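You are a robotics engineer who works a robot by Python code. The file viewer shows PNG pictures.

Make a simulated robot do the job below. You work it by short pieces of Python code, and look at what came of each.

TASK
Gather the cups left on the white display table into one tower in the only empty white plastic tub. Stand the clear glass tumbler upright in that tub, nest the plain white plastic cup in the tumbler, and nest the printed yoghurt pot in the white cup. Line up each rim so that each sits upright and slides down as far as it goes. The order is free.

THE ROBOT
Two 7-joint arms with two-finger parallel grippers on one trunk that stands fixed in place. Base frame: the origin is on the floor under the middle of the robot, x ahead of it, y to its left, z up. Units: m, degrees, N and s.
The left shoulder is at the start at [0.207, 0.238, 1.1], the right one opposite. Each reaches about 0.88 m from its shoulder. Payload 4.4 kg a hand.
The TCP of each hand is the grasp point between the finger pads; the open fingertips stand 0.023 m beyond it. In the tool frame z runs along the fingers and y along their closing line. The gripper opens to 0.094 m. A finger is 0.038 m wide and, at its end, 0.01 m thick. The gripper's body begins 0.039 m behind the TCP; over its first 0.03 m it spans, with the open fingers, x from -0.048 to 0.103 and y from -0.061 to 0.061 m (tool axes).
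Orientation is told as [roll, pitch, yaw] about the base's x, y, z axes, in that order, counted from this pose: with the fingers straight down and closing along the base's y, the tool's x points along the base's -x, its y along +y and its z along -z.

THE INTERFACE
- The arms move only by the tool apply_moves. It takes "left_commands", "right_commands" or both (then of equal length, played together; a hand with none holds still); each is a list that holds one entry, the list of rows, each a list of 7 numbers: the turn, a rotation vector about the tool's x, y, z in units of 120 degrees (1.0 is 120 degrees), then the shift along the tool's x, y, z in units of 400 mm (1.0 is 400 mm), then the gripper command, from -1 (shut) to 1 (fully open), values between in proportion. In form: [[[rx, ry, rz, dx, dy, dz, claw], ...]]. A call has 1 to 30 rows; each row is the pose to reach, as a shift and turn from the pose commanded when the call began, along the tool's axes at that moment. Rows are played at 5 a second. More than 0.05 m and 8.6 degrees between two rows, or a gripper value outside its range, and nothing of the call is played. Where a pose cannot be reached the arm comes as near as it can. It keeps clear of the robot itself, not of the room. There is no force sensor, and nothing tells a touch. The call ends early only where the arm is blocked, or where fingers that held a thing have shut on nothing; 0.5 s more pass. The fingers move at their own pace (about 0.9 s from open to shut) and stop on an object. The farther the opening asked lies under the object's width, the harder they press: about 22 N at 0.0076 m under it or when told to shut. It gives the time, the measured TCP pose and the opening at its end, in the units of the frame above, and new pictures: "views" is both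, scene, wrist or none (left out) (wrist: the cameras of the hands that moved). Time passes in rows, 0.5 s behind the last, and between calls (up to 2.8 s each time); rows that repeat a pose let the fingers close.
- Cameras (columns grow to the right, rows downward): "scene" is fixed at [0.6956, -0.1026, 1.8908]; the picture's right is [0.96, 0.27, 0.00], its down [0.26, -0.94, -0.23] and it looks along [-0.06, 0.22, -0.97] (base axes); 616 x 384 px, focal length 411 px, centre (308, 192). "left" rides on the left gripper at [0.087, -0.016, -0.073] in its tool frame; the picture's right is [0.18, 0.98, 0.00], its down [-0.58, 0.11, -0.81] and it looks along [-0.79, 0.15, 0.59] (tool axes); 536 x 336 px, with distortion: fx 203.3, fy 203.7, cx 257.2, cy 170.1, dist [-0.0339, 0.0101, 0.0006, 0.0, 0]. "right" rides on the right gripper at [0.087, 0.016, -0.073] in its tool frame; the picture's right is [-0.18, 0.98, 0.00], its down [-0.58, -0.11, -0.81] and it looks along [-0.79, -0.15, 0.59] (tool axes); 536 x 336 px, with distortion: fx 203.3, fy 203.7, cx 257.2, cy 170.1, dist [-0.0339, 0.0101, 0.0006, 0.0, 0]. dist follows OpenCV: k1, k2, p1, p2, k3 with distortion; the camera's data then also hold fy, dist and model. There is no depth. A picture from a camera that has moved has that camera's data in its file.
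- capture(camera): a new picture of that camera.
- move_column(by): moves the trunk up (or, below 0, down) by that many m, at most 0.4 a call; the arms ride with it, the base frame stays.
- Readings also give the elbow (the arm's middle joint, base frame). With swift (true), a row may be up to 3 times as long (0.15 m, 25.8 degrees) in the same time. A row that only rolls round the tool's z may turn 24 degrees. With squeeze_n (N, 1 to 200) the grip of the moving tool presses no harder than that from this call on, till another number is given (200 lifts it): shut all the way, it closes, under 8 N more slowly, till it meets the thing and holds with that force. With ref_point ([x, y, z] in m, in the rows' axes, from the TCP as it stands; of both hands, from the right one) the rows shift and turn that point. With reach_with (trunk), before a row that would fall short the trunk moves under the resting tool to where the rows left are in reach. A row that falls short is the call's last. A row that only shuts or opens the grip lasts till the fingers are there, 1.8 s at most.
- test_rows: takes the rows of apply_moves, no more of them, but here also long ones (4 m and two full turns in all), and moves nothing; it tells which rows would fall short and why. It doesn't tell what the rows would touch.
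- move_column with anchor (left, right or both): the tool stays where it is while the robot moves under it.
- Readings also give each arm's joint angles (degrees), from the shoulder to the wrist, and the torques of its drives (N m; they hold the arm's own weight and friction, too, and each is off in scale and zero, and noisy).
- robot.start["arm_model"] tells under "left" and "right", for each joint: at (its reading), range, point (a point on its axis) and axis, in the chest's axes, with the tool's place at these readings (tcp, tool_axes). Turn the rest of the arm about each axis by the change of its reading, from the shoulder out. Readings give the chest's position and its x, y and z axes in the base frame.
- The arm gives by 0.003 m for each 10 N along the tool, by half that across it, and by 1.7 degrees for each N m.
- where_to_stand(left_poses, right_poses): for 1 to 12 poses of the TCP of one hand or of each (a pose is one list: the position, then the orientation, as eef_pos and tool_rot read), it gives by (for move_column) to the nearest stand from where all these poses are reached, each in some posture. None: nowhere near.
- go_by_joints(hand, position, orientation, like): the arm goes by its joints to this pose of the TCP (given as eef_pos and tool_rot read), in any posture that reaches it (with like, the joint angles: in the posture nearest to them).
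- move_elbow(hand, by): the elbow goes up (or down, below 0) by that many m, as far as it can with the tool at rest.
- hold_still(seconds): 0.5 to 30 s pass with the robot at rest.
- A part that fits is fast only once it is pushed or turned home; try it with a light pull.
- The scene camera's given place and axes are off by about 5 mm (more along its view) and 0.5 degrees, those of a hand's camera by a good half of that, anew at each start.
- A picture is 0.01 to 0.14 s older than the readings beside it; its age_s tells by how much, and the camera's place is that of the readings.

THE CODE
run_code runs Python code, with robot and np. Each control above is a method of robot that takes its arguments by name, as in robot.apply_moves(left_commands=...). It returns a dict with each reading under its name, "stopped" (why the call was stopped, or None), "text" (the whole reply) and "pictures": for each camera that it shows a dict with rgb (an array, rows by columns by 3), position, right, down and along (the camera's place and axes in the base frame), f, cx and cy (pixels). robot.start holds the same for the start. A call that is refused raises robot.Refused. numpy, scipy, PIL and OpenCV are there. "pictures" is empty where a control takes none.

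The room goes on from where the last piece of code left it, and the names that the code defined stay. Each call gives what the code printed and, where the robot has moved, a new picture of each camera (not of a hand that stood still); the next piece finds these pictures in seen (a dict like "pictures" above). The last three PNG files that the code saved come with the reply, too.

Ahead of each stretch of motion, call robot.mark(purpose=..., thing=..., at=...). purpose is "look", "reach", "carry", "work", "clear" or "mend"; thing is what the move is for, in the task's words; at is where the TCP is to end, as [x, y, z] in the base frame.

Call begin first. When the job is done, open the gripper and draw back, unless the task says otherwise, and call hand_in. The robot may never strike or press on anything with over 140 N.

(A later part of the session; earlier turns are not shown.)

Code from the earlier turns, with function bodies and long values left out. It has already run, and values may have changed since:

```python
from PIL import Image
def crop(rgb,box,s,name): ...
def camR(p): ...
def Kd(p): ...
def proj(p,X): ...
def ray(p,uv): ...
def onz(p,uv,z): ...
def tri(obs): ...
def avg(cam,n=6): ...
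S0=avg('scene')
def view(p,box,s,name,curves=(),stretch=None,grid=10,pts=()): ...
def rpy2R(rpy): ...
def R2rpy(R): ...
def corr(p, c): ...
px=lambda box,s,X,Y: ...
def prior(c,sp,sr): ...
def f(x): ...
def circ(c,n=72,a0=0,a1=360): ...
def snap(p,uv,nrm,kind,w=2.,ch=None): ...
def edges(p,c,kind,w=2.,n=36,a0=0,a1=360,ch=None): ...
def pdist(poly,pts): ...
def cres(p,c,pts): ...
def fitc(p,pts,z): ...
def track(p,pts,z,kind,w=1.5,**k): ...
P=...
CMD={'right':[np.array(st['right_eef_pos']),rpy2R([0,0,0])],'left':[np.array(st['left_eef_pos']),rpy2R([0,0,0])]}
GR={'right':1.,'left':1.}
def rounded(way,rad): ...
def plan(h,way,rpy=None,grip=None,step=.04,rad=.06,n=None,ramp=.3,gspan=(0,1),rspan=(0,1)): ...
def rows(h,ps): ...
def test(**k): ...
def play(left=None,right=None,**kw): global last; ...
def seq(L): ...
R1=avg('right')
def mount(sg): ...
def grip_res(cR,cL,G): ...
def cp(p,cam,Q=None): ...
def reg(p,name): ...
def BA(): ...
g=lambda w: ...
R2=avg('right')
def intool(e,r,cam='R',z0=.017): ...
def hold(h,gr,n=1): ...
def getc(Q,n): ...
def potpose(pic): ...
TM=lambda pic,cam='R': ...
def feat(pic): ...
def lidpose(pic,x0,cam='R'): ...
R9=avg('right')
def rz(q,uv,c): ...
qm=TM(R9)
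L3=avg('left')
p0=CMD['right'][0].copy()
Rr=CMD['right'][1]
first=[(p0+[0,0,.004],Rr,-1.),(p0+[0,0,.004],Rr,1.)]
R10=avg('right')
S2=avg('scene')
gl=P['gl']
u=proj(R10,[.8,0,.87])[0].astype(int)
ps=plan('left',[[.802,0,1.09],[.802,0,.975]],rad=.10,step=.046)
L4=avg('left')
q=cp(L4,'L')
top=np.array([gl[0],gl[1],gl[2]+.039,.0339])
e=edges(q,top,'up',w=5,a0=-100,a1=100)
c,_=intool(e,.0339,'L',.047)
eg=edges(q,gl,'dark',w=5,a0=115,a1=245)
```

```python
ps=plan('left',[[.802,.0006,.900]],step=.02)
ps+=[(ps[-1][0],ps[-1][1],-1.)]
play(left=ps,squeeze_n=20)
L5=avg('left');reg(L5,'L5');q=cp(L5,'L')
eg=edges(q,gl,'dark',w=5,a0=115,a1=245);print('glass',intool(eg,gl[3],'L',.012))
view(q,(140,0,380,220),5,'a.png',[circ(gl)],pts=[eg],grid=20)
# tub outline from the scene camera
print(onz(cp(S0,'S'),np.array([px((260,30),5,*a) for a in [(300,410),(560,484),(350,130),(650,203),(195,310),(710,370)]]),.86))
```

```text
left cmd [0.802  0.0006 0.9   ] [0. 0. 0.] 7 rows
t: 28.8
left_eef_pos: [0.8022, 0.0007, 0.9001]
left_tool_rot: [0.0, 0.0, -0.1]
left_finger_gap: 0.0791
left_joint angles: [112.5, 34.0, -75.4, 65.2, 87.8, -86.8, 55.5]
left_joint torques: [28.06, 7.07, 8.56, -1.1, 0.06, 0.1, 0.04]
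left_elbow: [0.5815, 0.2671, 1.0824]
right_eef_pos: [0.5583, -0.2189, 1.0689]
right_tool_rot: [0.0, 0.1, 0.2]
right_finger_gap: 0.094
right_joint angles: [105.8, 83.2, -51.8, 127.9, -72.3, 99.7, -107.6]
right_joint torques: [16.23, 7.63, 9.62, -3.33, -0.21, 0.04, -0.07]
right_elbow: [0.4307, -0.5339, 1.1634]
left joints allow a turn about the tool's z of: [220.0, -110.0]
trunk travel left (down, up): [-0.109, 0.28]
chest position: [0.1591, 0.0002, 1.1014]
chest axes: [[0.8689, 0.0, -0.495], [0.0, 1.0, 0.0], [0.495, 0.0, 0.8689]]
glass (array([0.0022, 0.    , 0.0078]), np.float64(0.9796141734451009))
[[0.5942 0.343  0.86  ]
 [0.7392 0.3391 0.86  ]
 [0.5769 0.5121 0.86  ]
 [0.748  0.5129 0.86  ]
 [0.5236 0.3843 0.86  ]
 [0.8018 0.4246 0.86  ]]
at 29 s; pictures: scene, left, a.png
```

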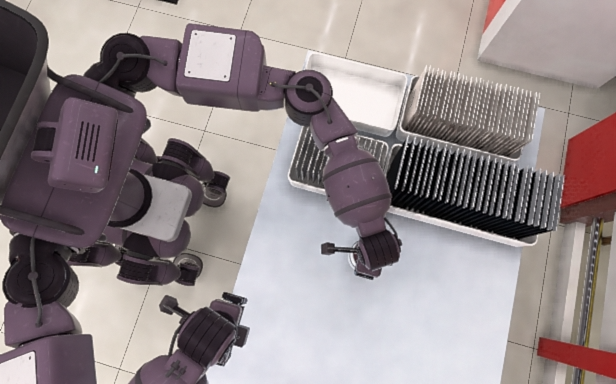

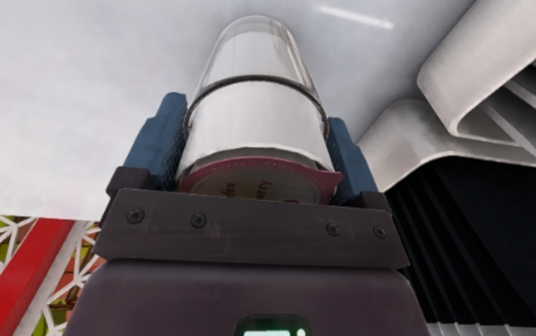

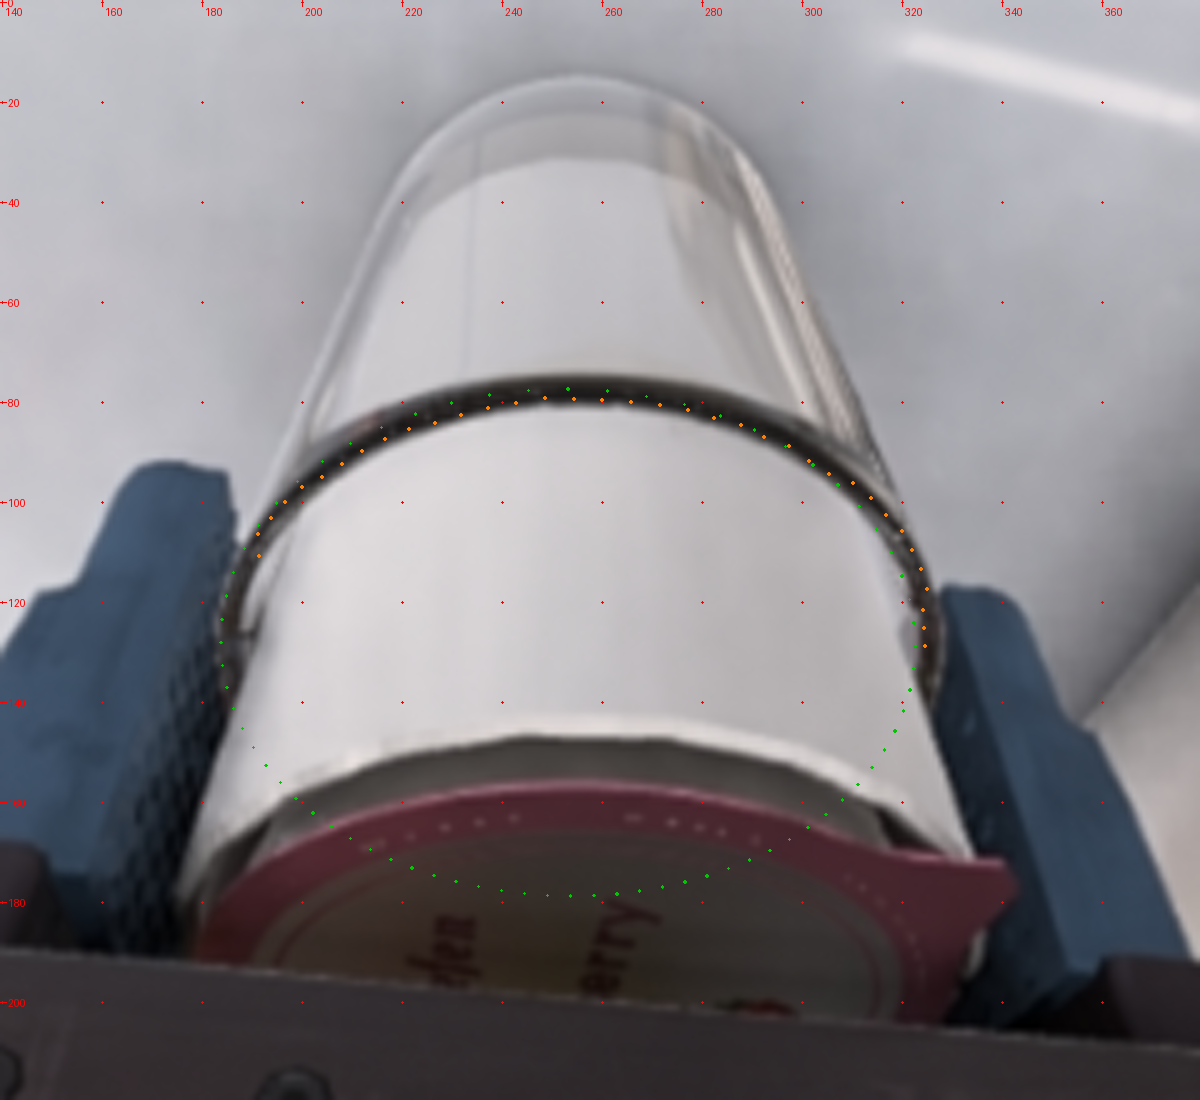

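```python
ps=plan('left',[[.79,0,1.055],[.675,.16,1.055],[.662,.427,1.055],[.662,.427,.910]],rad=[.075,.09,.09],step=.035,ramp=.25)
boxes={'tub2':(.555,.80,.125,.31,.865),'cards':(.575,.79,.15,.29,.92),'tub3':(.795,1.25,.125,.31,.87),'black':(.81,1.25,.15,.29,.99),'grey':(.82,1.2,.35,.5,.97),'wall':(.52,.8,.335,.35,.865)}
for n,(x0,x1,y0,y1,z1) in boxes.items():
    d=[np.hypot(max(0,np.hypot(max(x0-p[0],0,p[0]-x1),max(y0-p[1],0,p[1]-y1))-.04),max(0,p[2]-.1-z1)) for p,_,_ in ps]; print(n,round(min(d),3)); assert min(d)>.025
print(len(ps));test(left=ps)
robot.mark(purpose='carry',thing='clear glass tumbler',at=[.662,.427,.903])
play(left=ps)
L6=avg('left');reg(L6,'L6');q=cp(L6,'L')
view(q,(140,0,380,220),5,'a.png',[],pts=[eg],grid=20)
```

```text
tub2 0.077
cards 0.035
tub3 0.084
black 0.064
grey 0.114
wall 0.037
27
every row is in reach
left cmd [0.662 0.427 0.91 ] [0. 0. 0.] 27 rows
t: 34.5
left_eef_pos: [0.6632, 0.4268, 0.9098]
left_tool_rot: [0.0, 0.0, -0.1]
left_finger_gap: 0.0791
left_joint angles: [91.8, 94.9, -70.5, 103.7, 95.8, -76.6, 31.6]
left_joint torques: [15.83, 12.6, 11.36, -3.1, 0.1, -0.04, 0.07]
left_elbow: [0.3579, 0.5779, 1.1509]
right_eef_pos: [0.5603, -0.2208, 1.0675]
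right_tool_rot: [-0.1, 0.1, 0.2]
right_finger_gap: 0.094
right_joint angles: [105.8, 83.2, -51.7, 127.9, -72.2, 99.8, -107.5]
right_joint torques: [15.56, 7.26, 9.6, -3.15, -0.17, 0.06, -0.07]
right_elbow: [0.4307, -0.5339, 1.1634]
left joints allow a turn about the tool's z of: [200.0, -140.0]
trunk travel left (down, up): [-0.109, 0.28]
chest position: [0.1596, 0.0004, 1.1011]
chest axes: [[0.8683, -0.0001, -0.496], [0.0, 1.0, -0.0002], [0.496, 0.0002, 0.8683]]
at 35 s; pictures: scene, left, a.png
```

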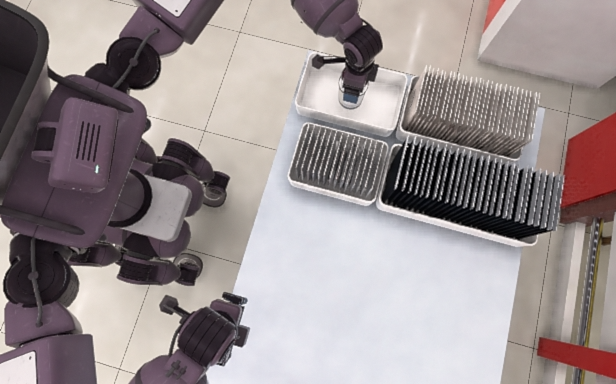

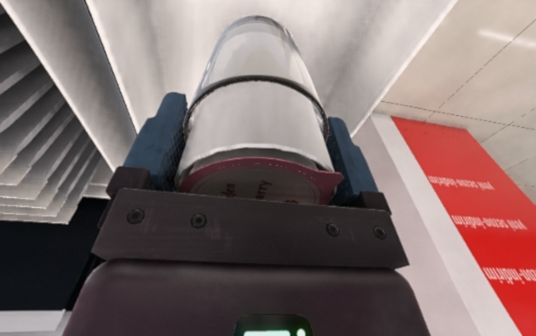

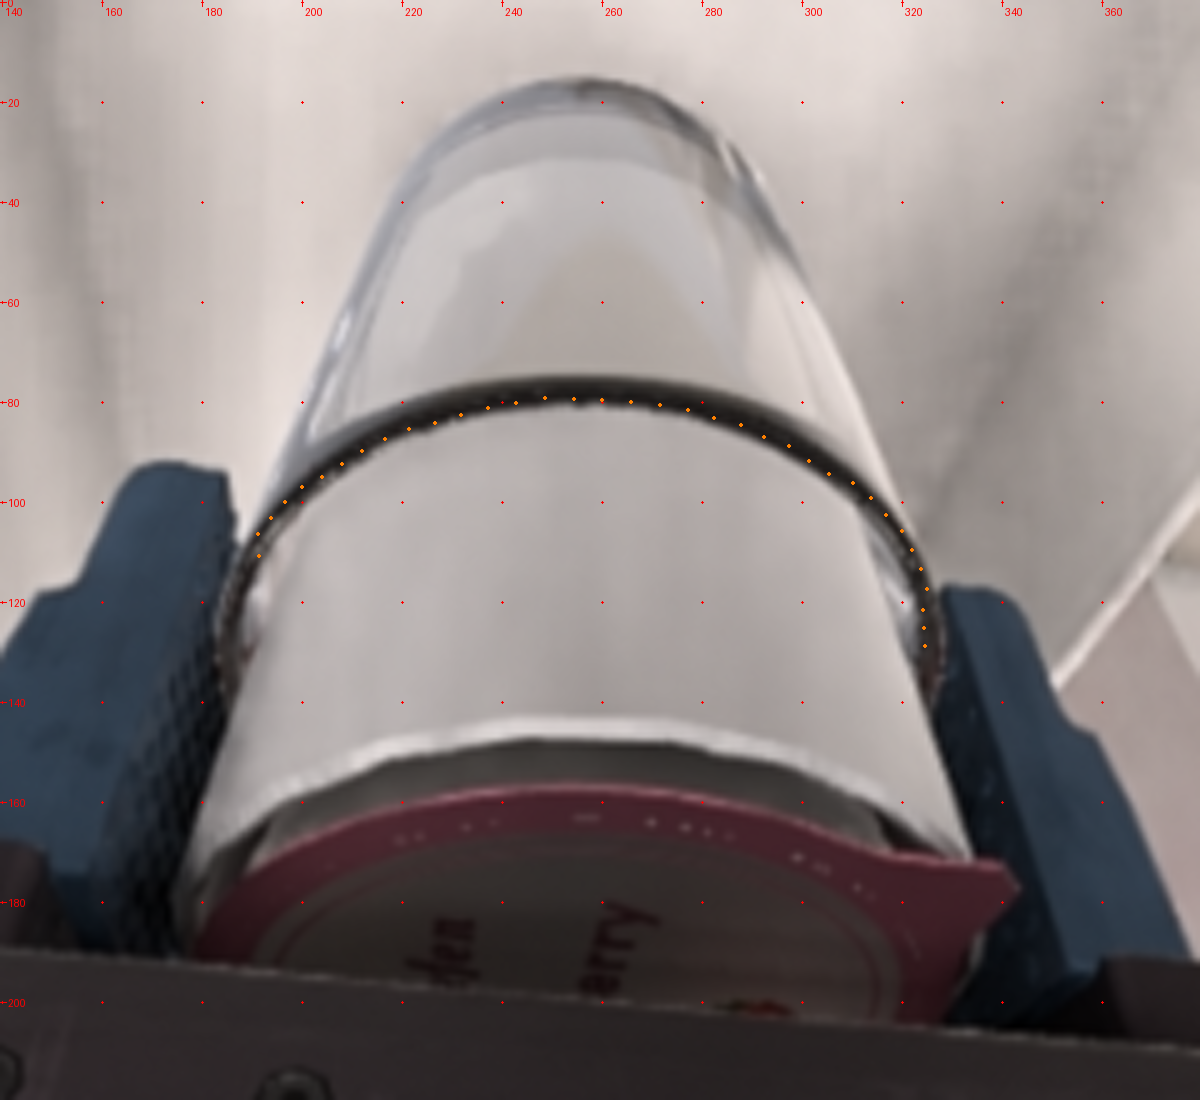

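```python
play(left=plan('left',[[.662,.427,.9015]],n=3))
```

```text
left cmd [0.662  0.427  0.9015] [0. 0. 0.] 3 rows
t: 35.5
left_eef_pos: [0.6624, 0.4271, 0.9028]
left_tool_rot: [0.1, 0.0, -0.1]
left_finger_gap: 0.0791
left_joint angles: [91.2, 94.6, -70.7, 103.6, 95.4, -76.0, 31.7]
left_joint torques: [13.24, 11.68, 8.66, -2.24, 0.07, 0.01, 0.09]
left_elbow: [0.3602, 0.5775, 1.1466]
right_eef_pos: [0.5599, -0.221, 1.0672]
right_tool_rot: [0.0, 0.2, 0.2]
right_finger_gap: 0.094
right_joint angles: [105.7, 83.2, -51.8, 127.9, -72.3, 99.7, -107.6]
right_joint torques: [15.67, 7.32, 9.9, -3.34, -0.17, 0.02, -0.07]
right_elbow: [0.4307, -0.5339, 1.1634]
left joints allow a turn about the tool's z of: [200.0, -140.0]
trunk travel left (down, up): [-0.109, 0.28]
chest position: [0.1589, 0.0001, 1.1014]
chest axes: [[0.869, 0.0, -0.4948], [0.0, 1.0, 0.0001], [0.4948, -0.0001, 0.869]]
at 36 s; pictures: scene, left
```

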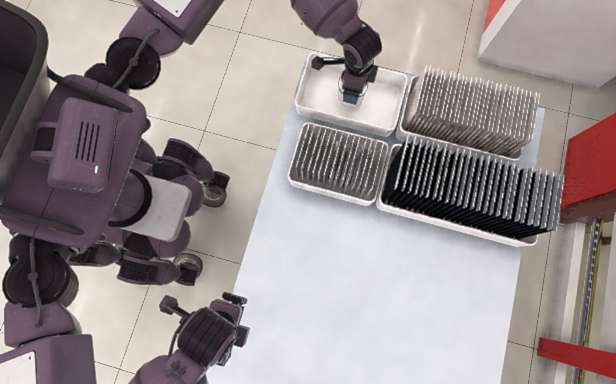

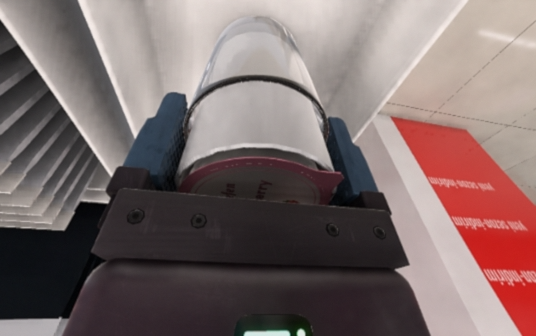

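```python
robot.mark(purpose='clear',thing='clear glass tumbler',at=[.50,.40,1.08])
first=hold('left',1.);GR['left']=1.
ps=first+plan('left',[[.662,.427,1.06],[.50,.40,1.08]],rad=.07,step=.035)
test(left=ps)
play(left=ps)
L7=avg('left');reg(L7,'L7');q=cp(L7,'L');S3=avg('scene')
cs=[circ([.662,.427,.803,.0345],36),circ([.662,.427,.8916,.0389],36),circ([.662,.427,.9306,.0339],36)]
u=proj(q,[.662,.427,.87])[0].astype(int)
view(q,(u[0]-60,u[1]-60,u[0]+60,u[1]+60),8,'a.png',cs,grid=20)
view(cp(S3,'S'),(285,40,420,145),8,'b.png',cs[2:],grid=20)
Image.fromarray(np.clip(abs(S3['rgb']-S0['rgb'])*3,0,255).astype(np.uint8)).resize((1232,768)).save('c.png')
```

```text
every row is in reach
left cmd [0.5  0.4  1.08] [0. 0. 0.] 14 rows
t: 39.1
left_eef_pos: [0.5, 0.4011, 1.0808]
left_tool_rot: [0.1, -0.1, 0.0]
left_finger_gap: 0.0937
left_joint angles: [103.7, 120.4, -60.0, 129.9, 114.4, -90.2, 38.1]
left_joint torques: [5.03, 5.22, 7.45, -5.44, 0.09, 0.01, 0.01]
left_elbow: [0.2099, 0.5922, 1.2291]
right_eef_pos: [0.5598, -0.2209, 1.0678]
right_tool_rot: [0.0, 0.1, 0.2]
right_finger_gap: 0.094
right_joint angles: [106.0, 83.3, -51.6, 127.9, -72.1, 99.9, -107.4]
right_joint torques: [16.15, 7.74, 9.55, -2.84, -0.23, 0.03, -0.09]
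right_elbow: [0.4313, -0.5325, 1.1648]
left joints allow a turn about the tool's z of: [210.0, -130.0]
trunk travel left (down, up): [-0.109, 0.28]
chest position: [0.1597, -0.0008, 1.0988]
chest axes: [[0.8671, 0.0, -0.4981], [0.0, 1.0, 0.0], [0.4981, 0.0, 0.8671]]
at 39 s; pictures: scene, left, a.png, b.png, c.png
```

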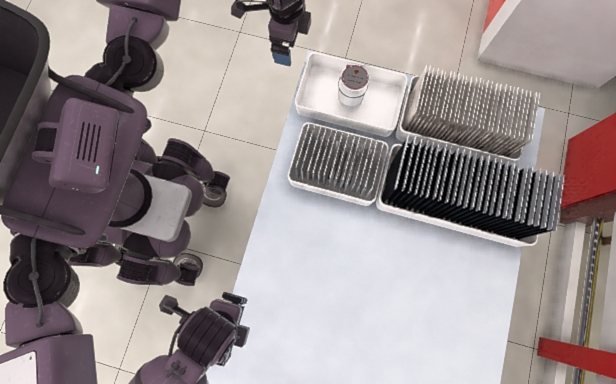

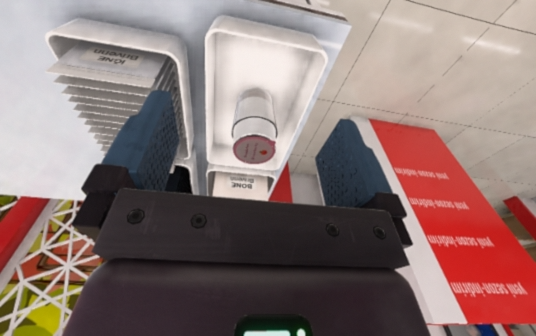

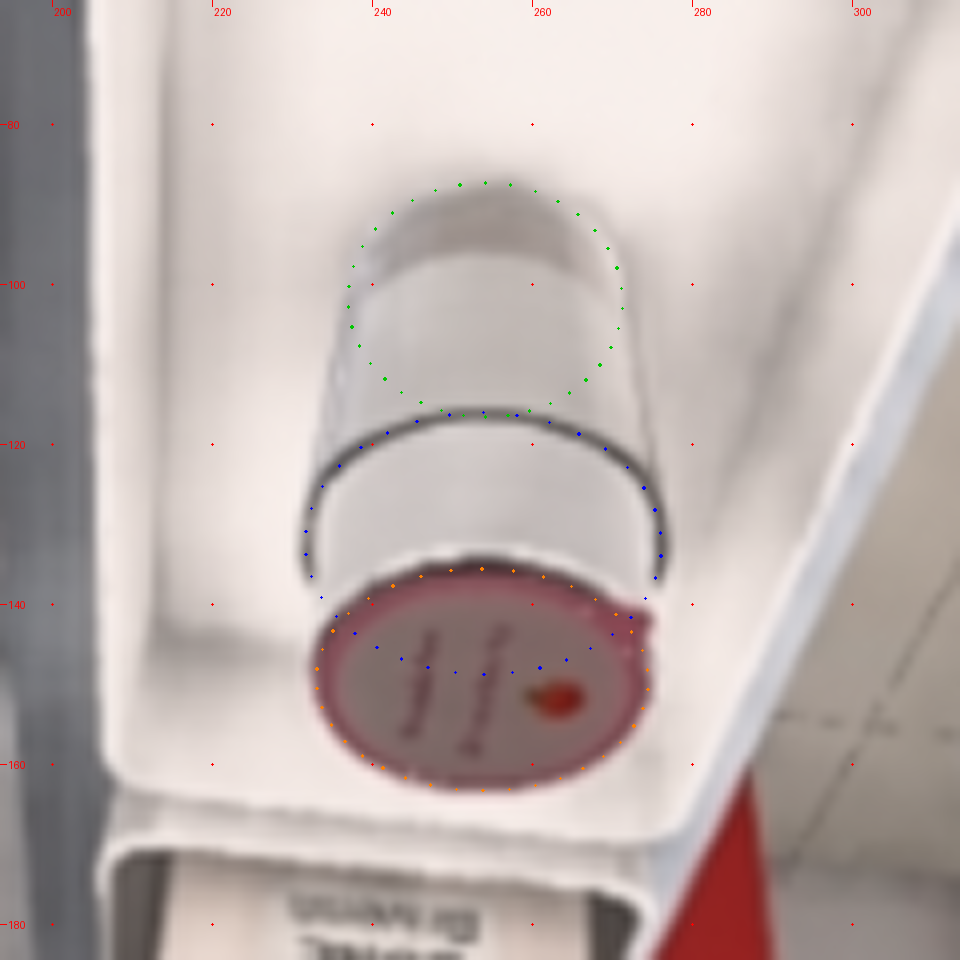

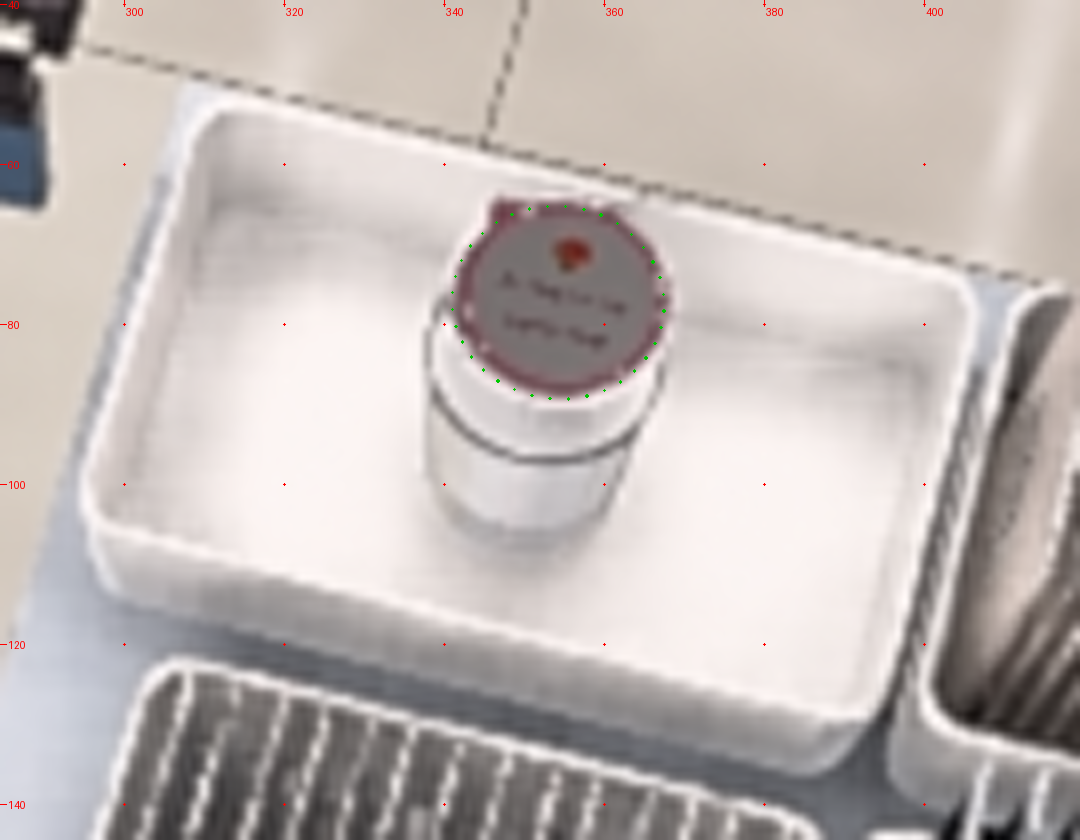

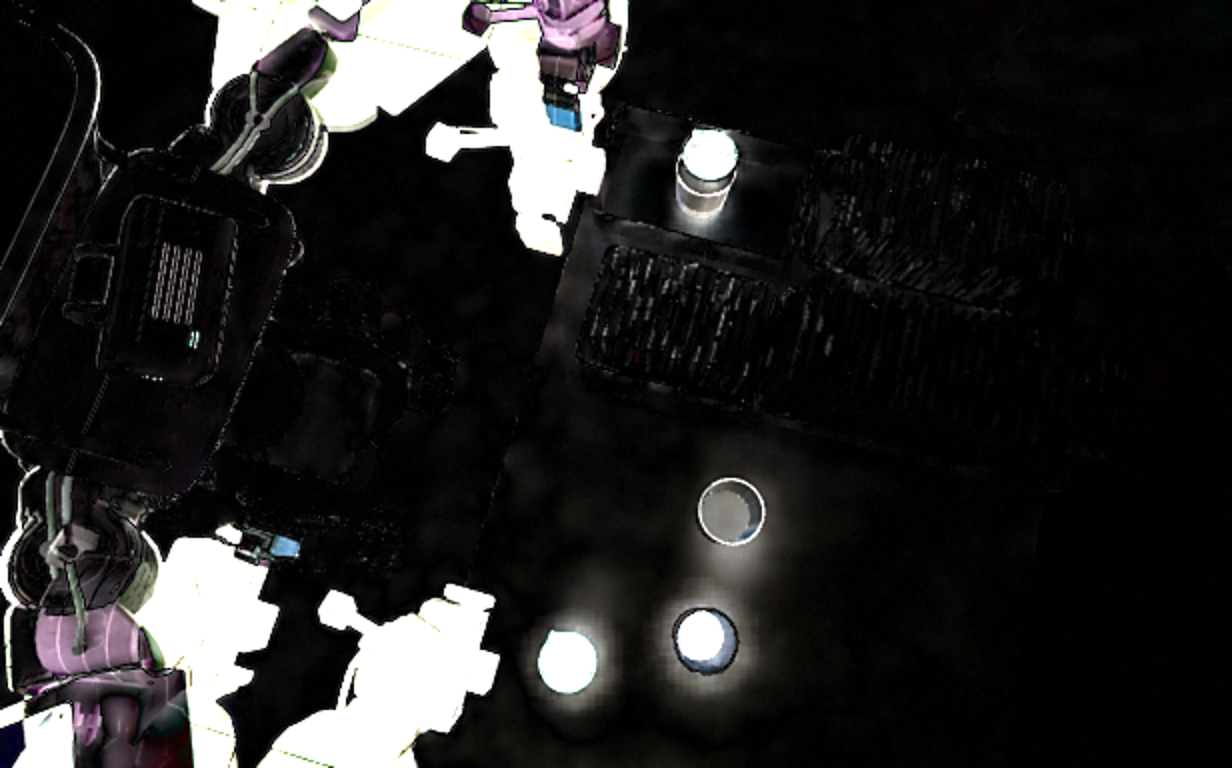

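Request:
hand_in()

```text
Handed in.
```

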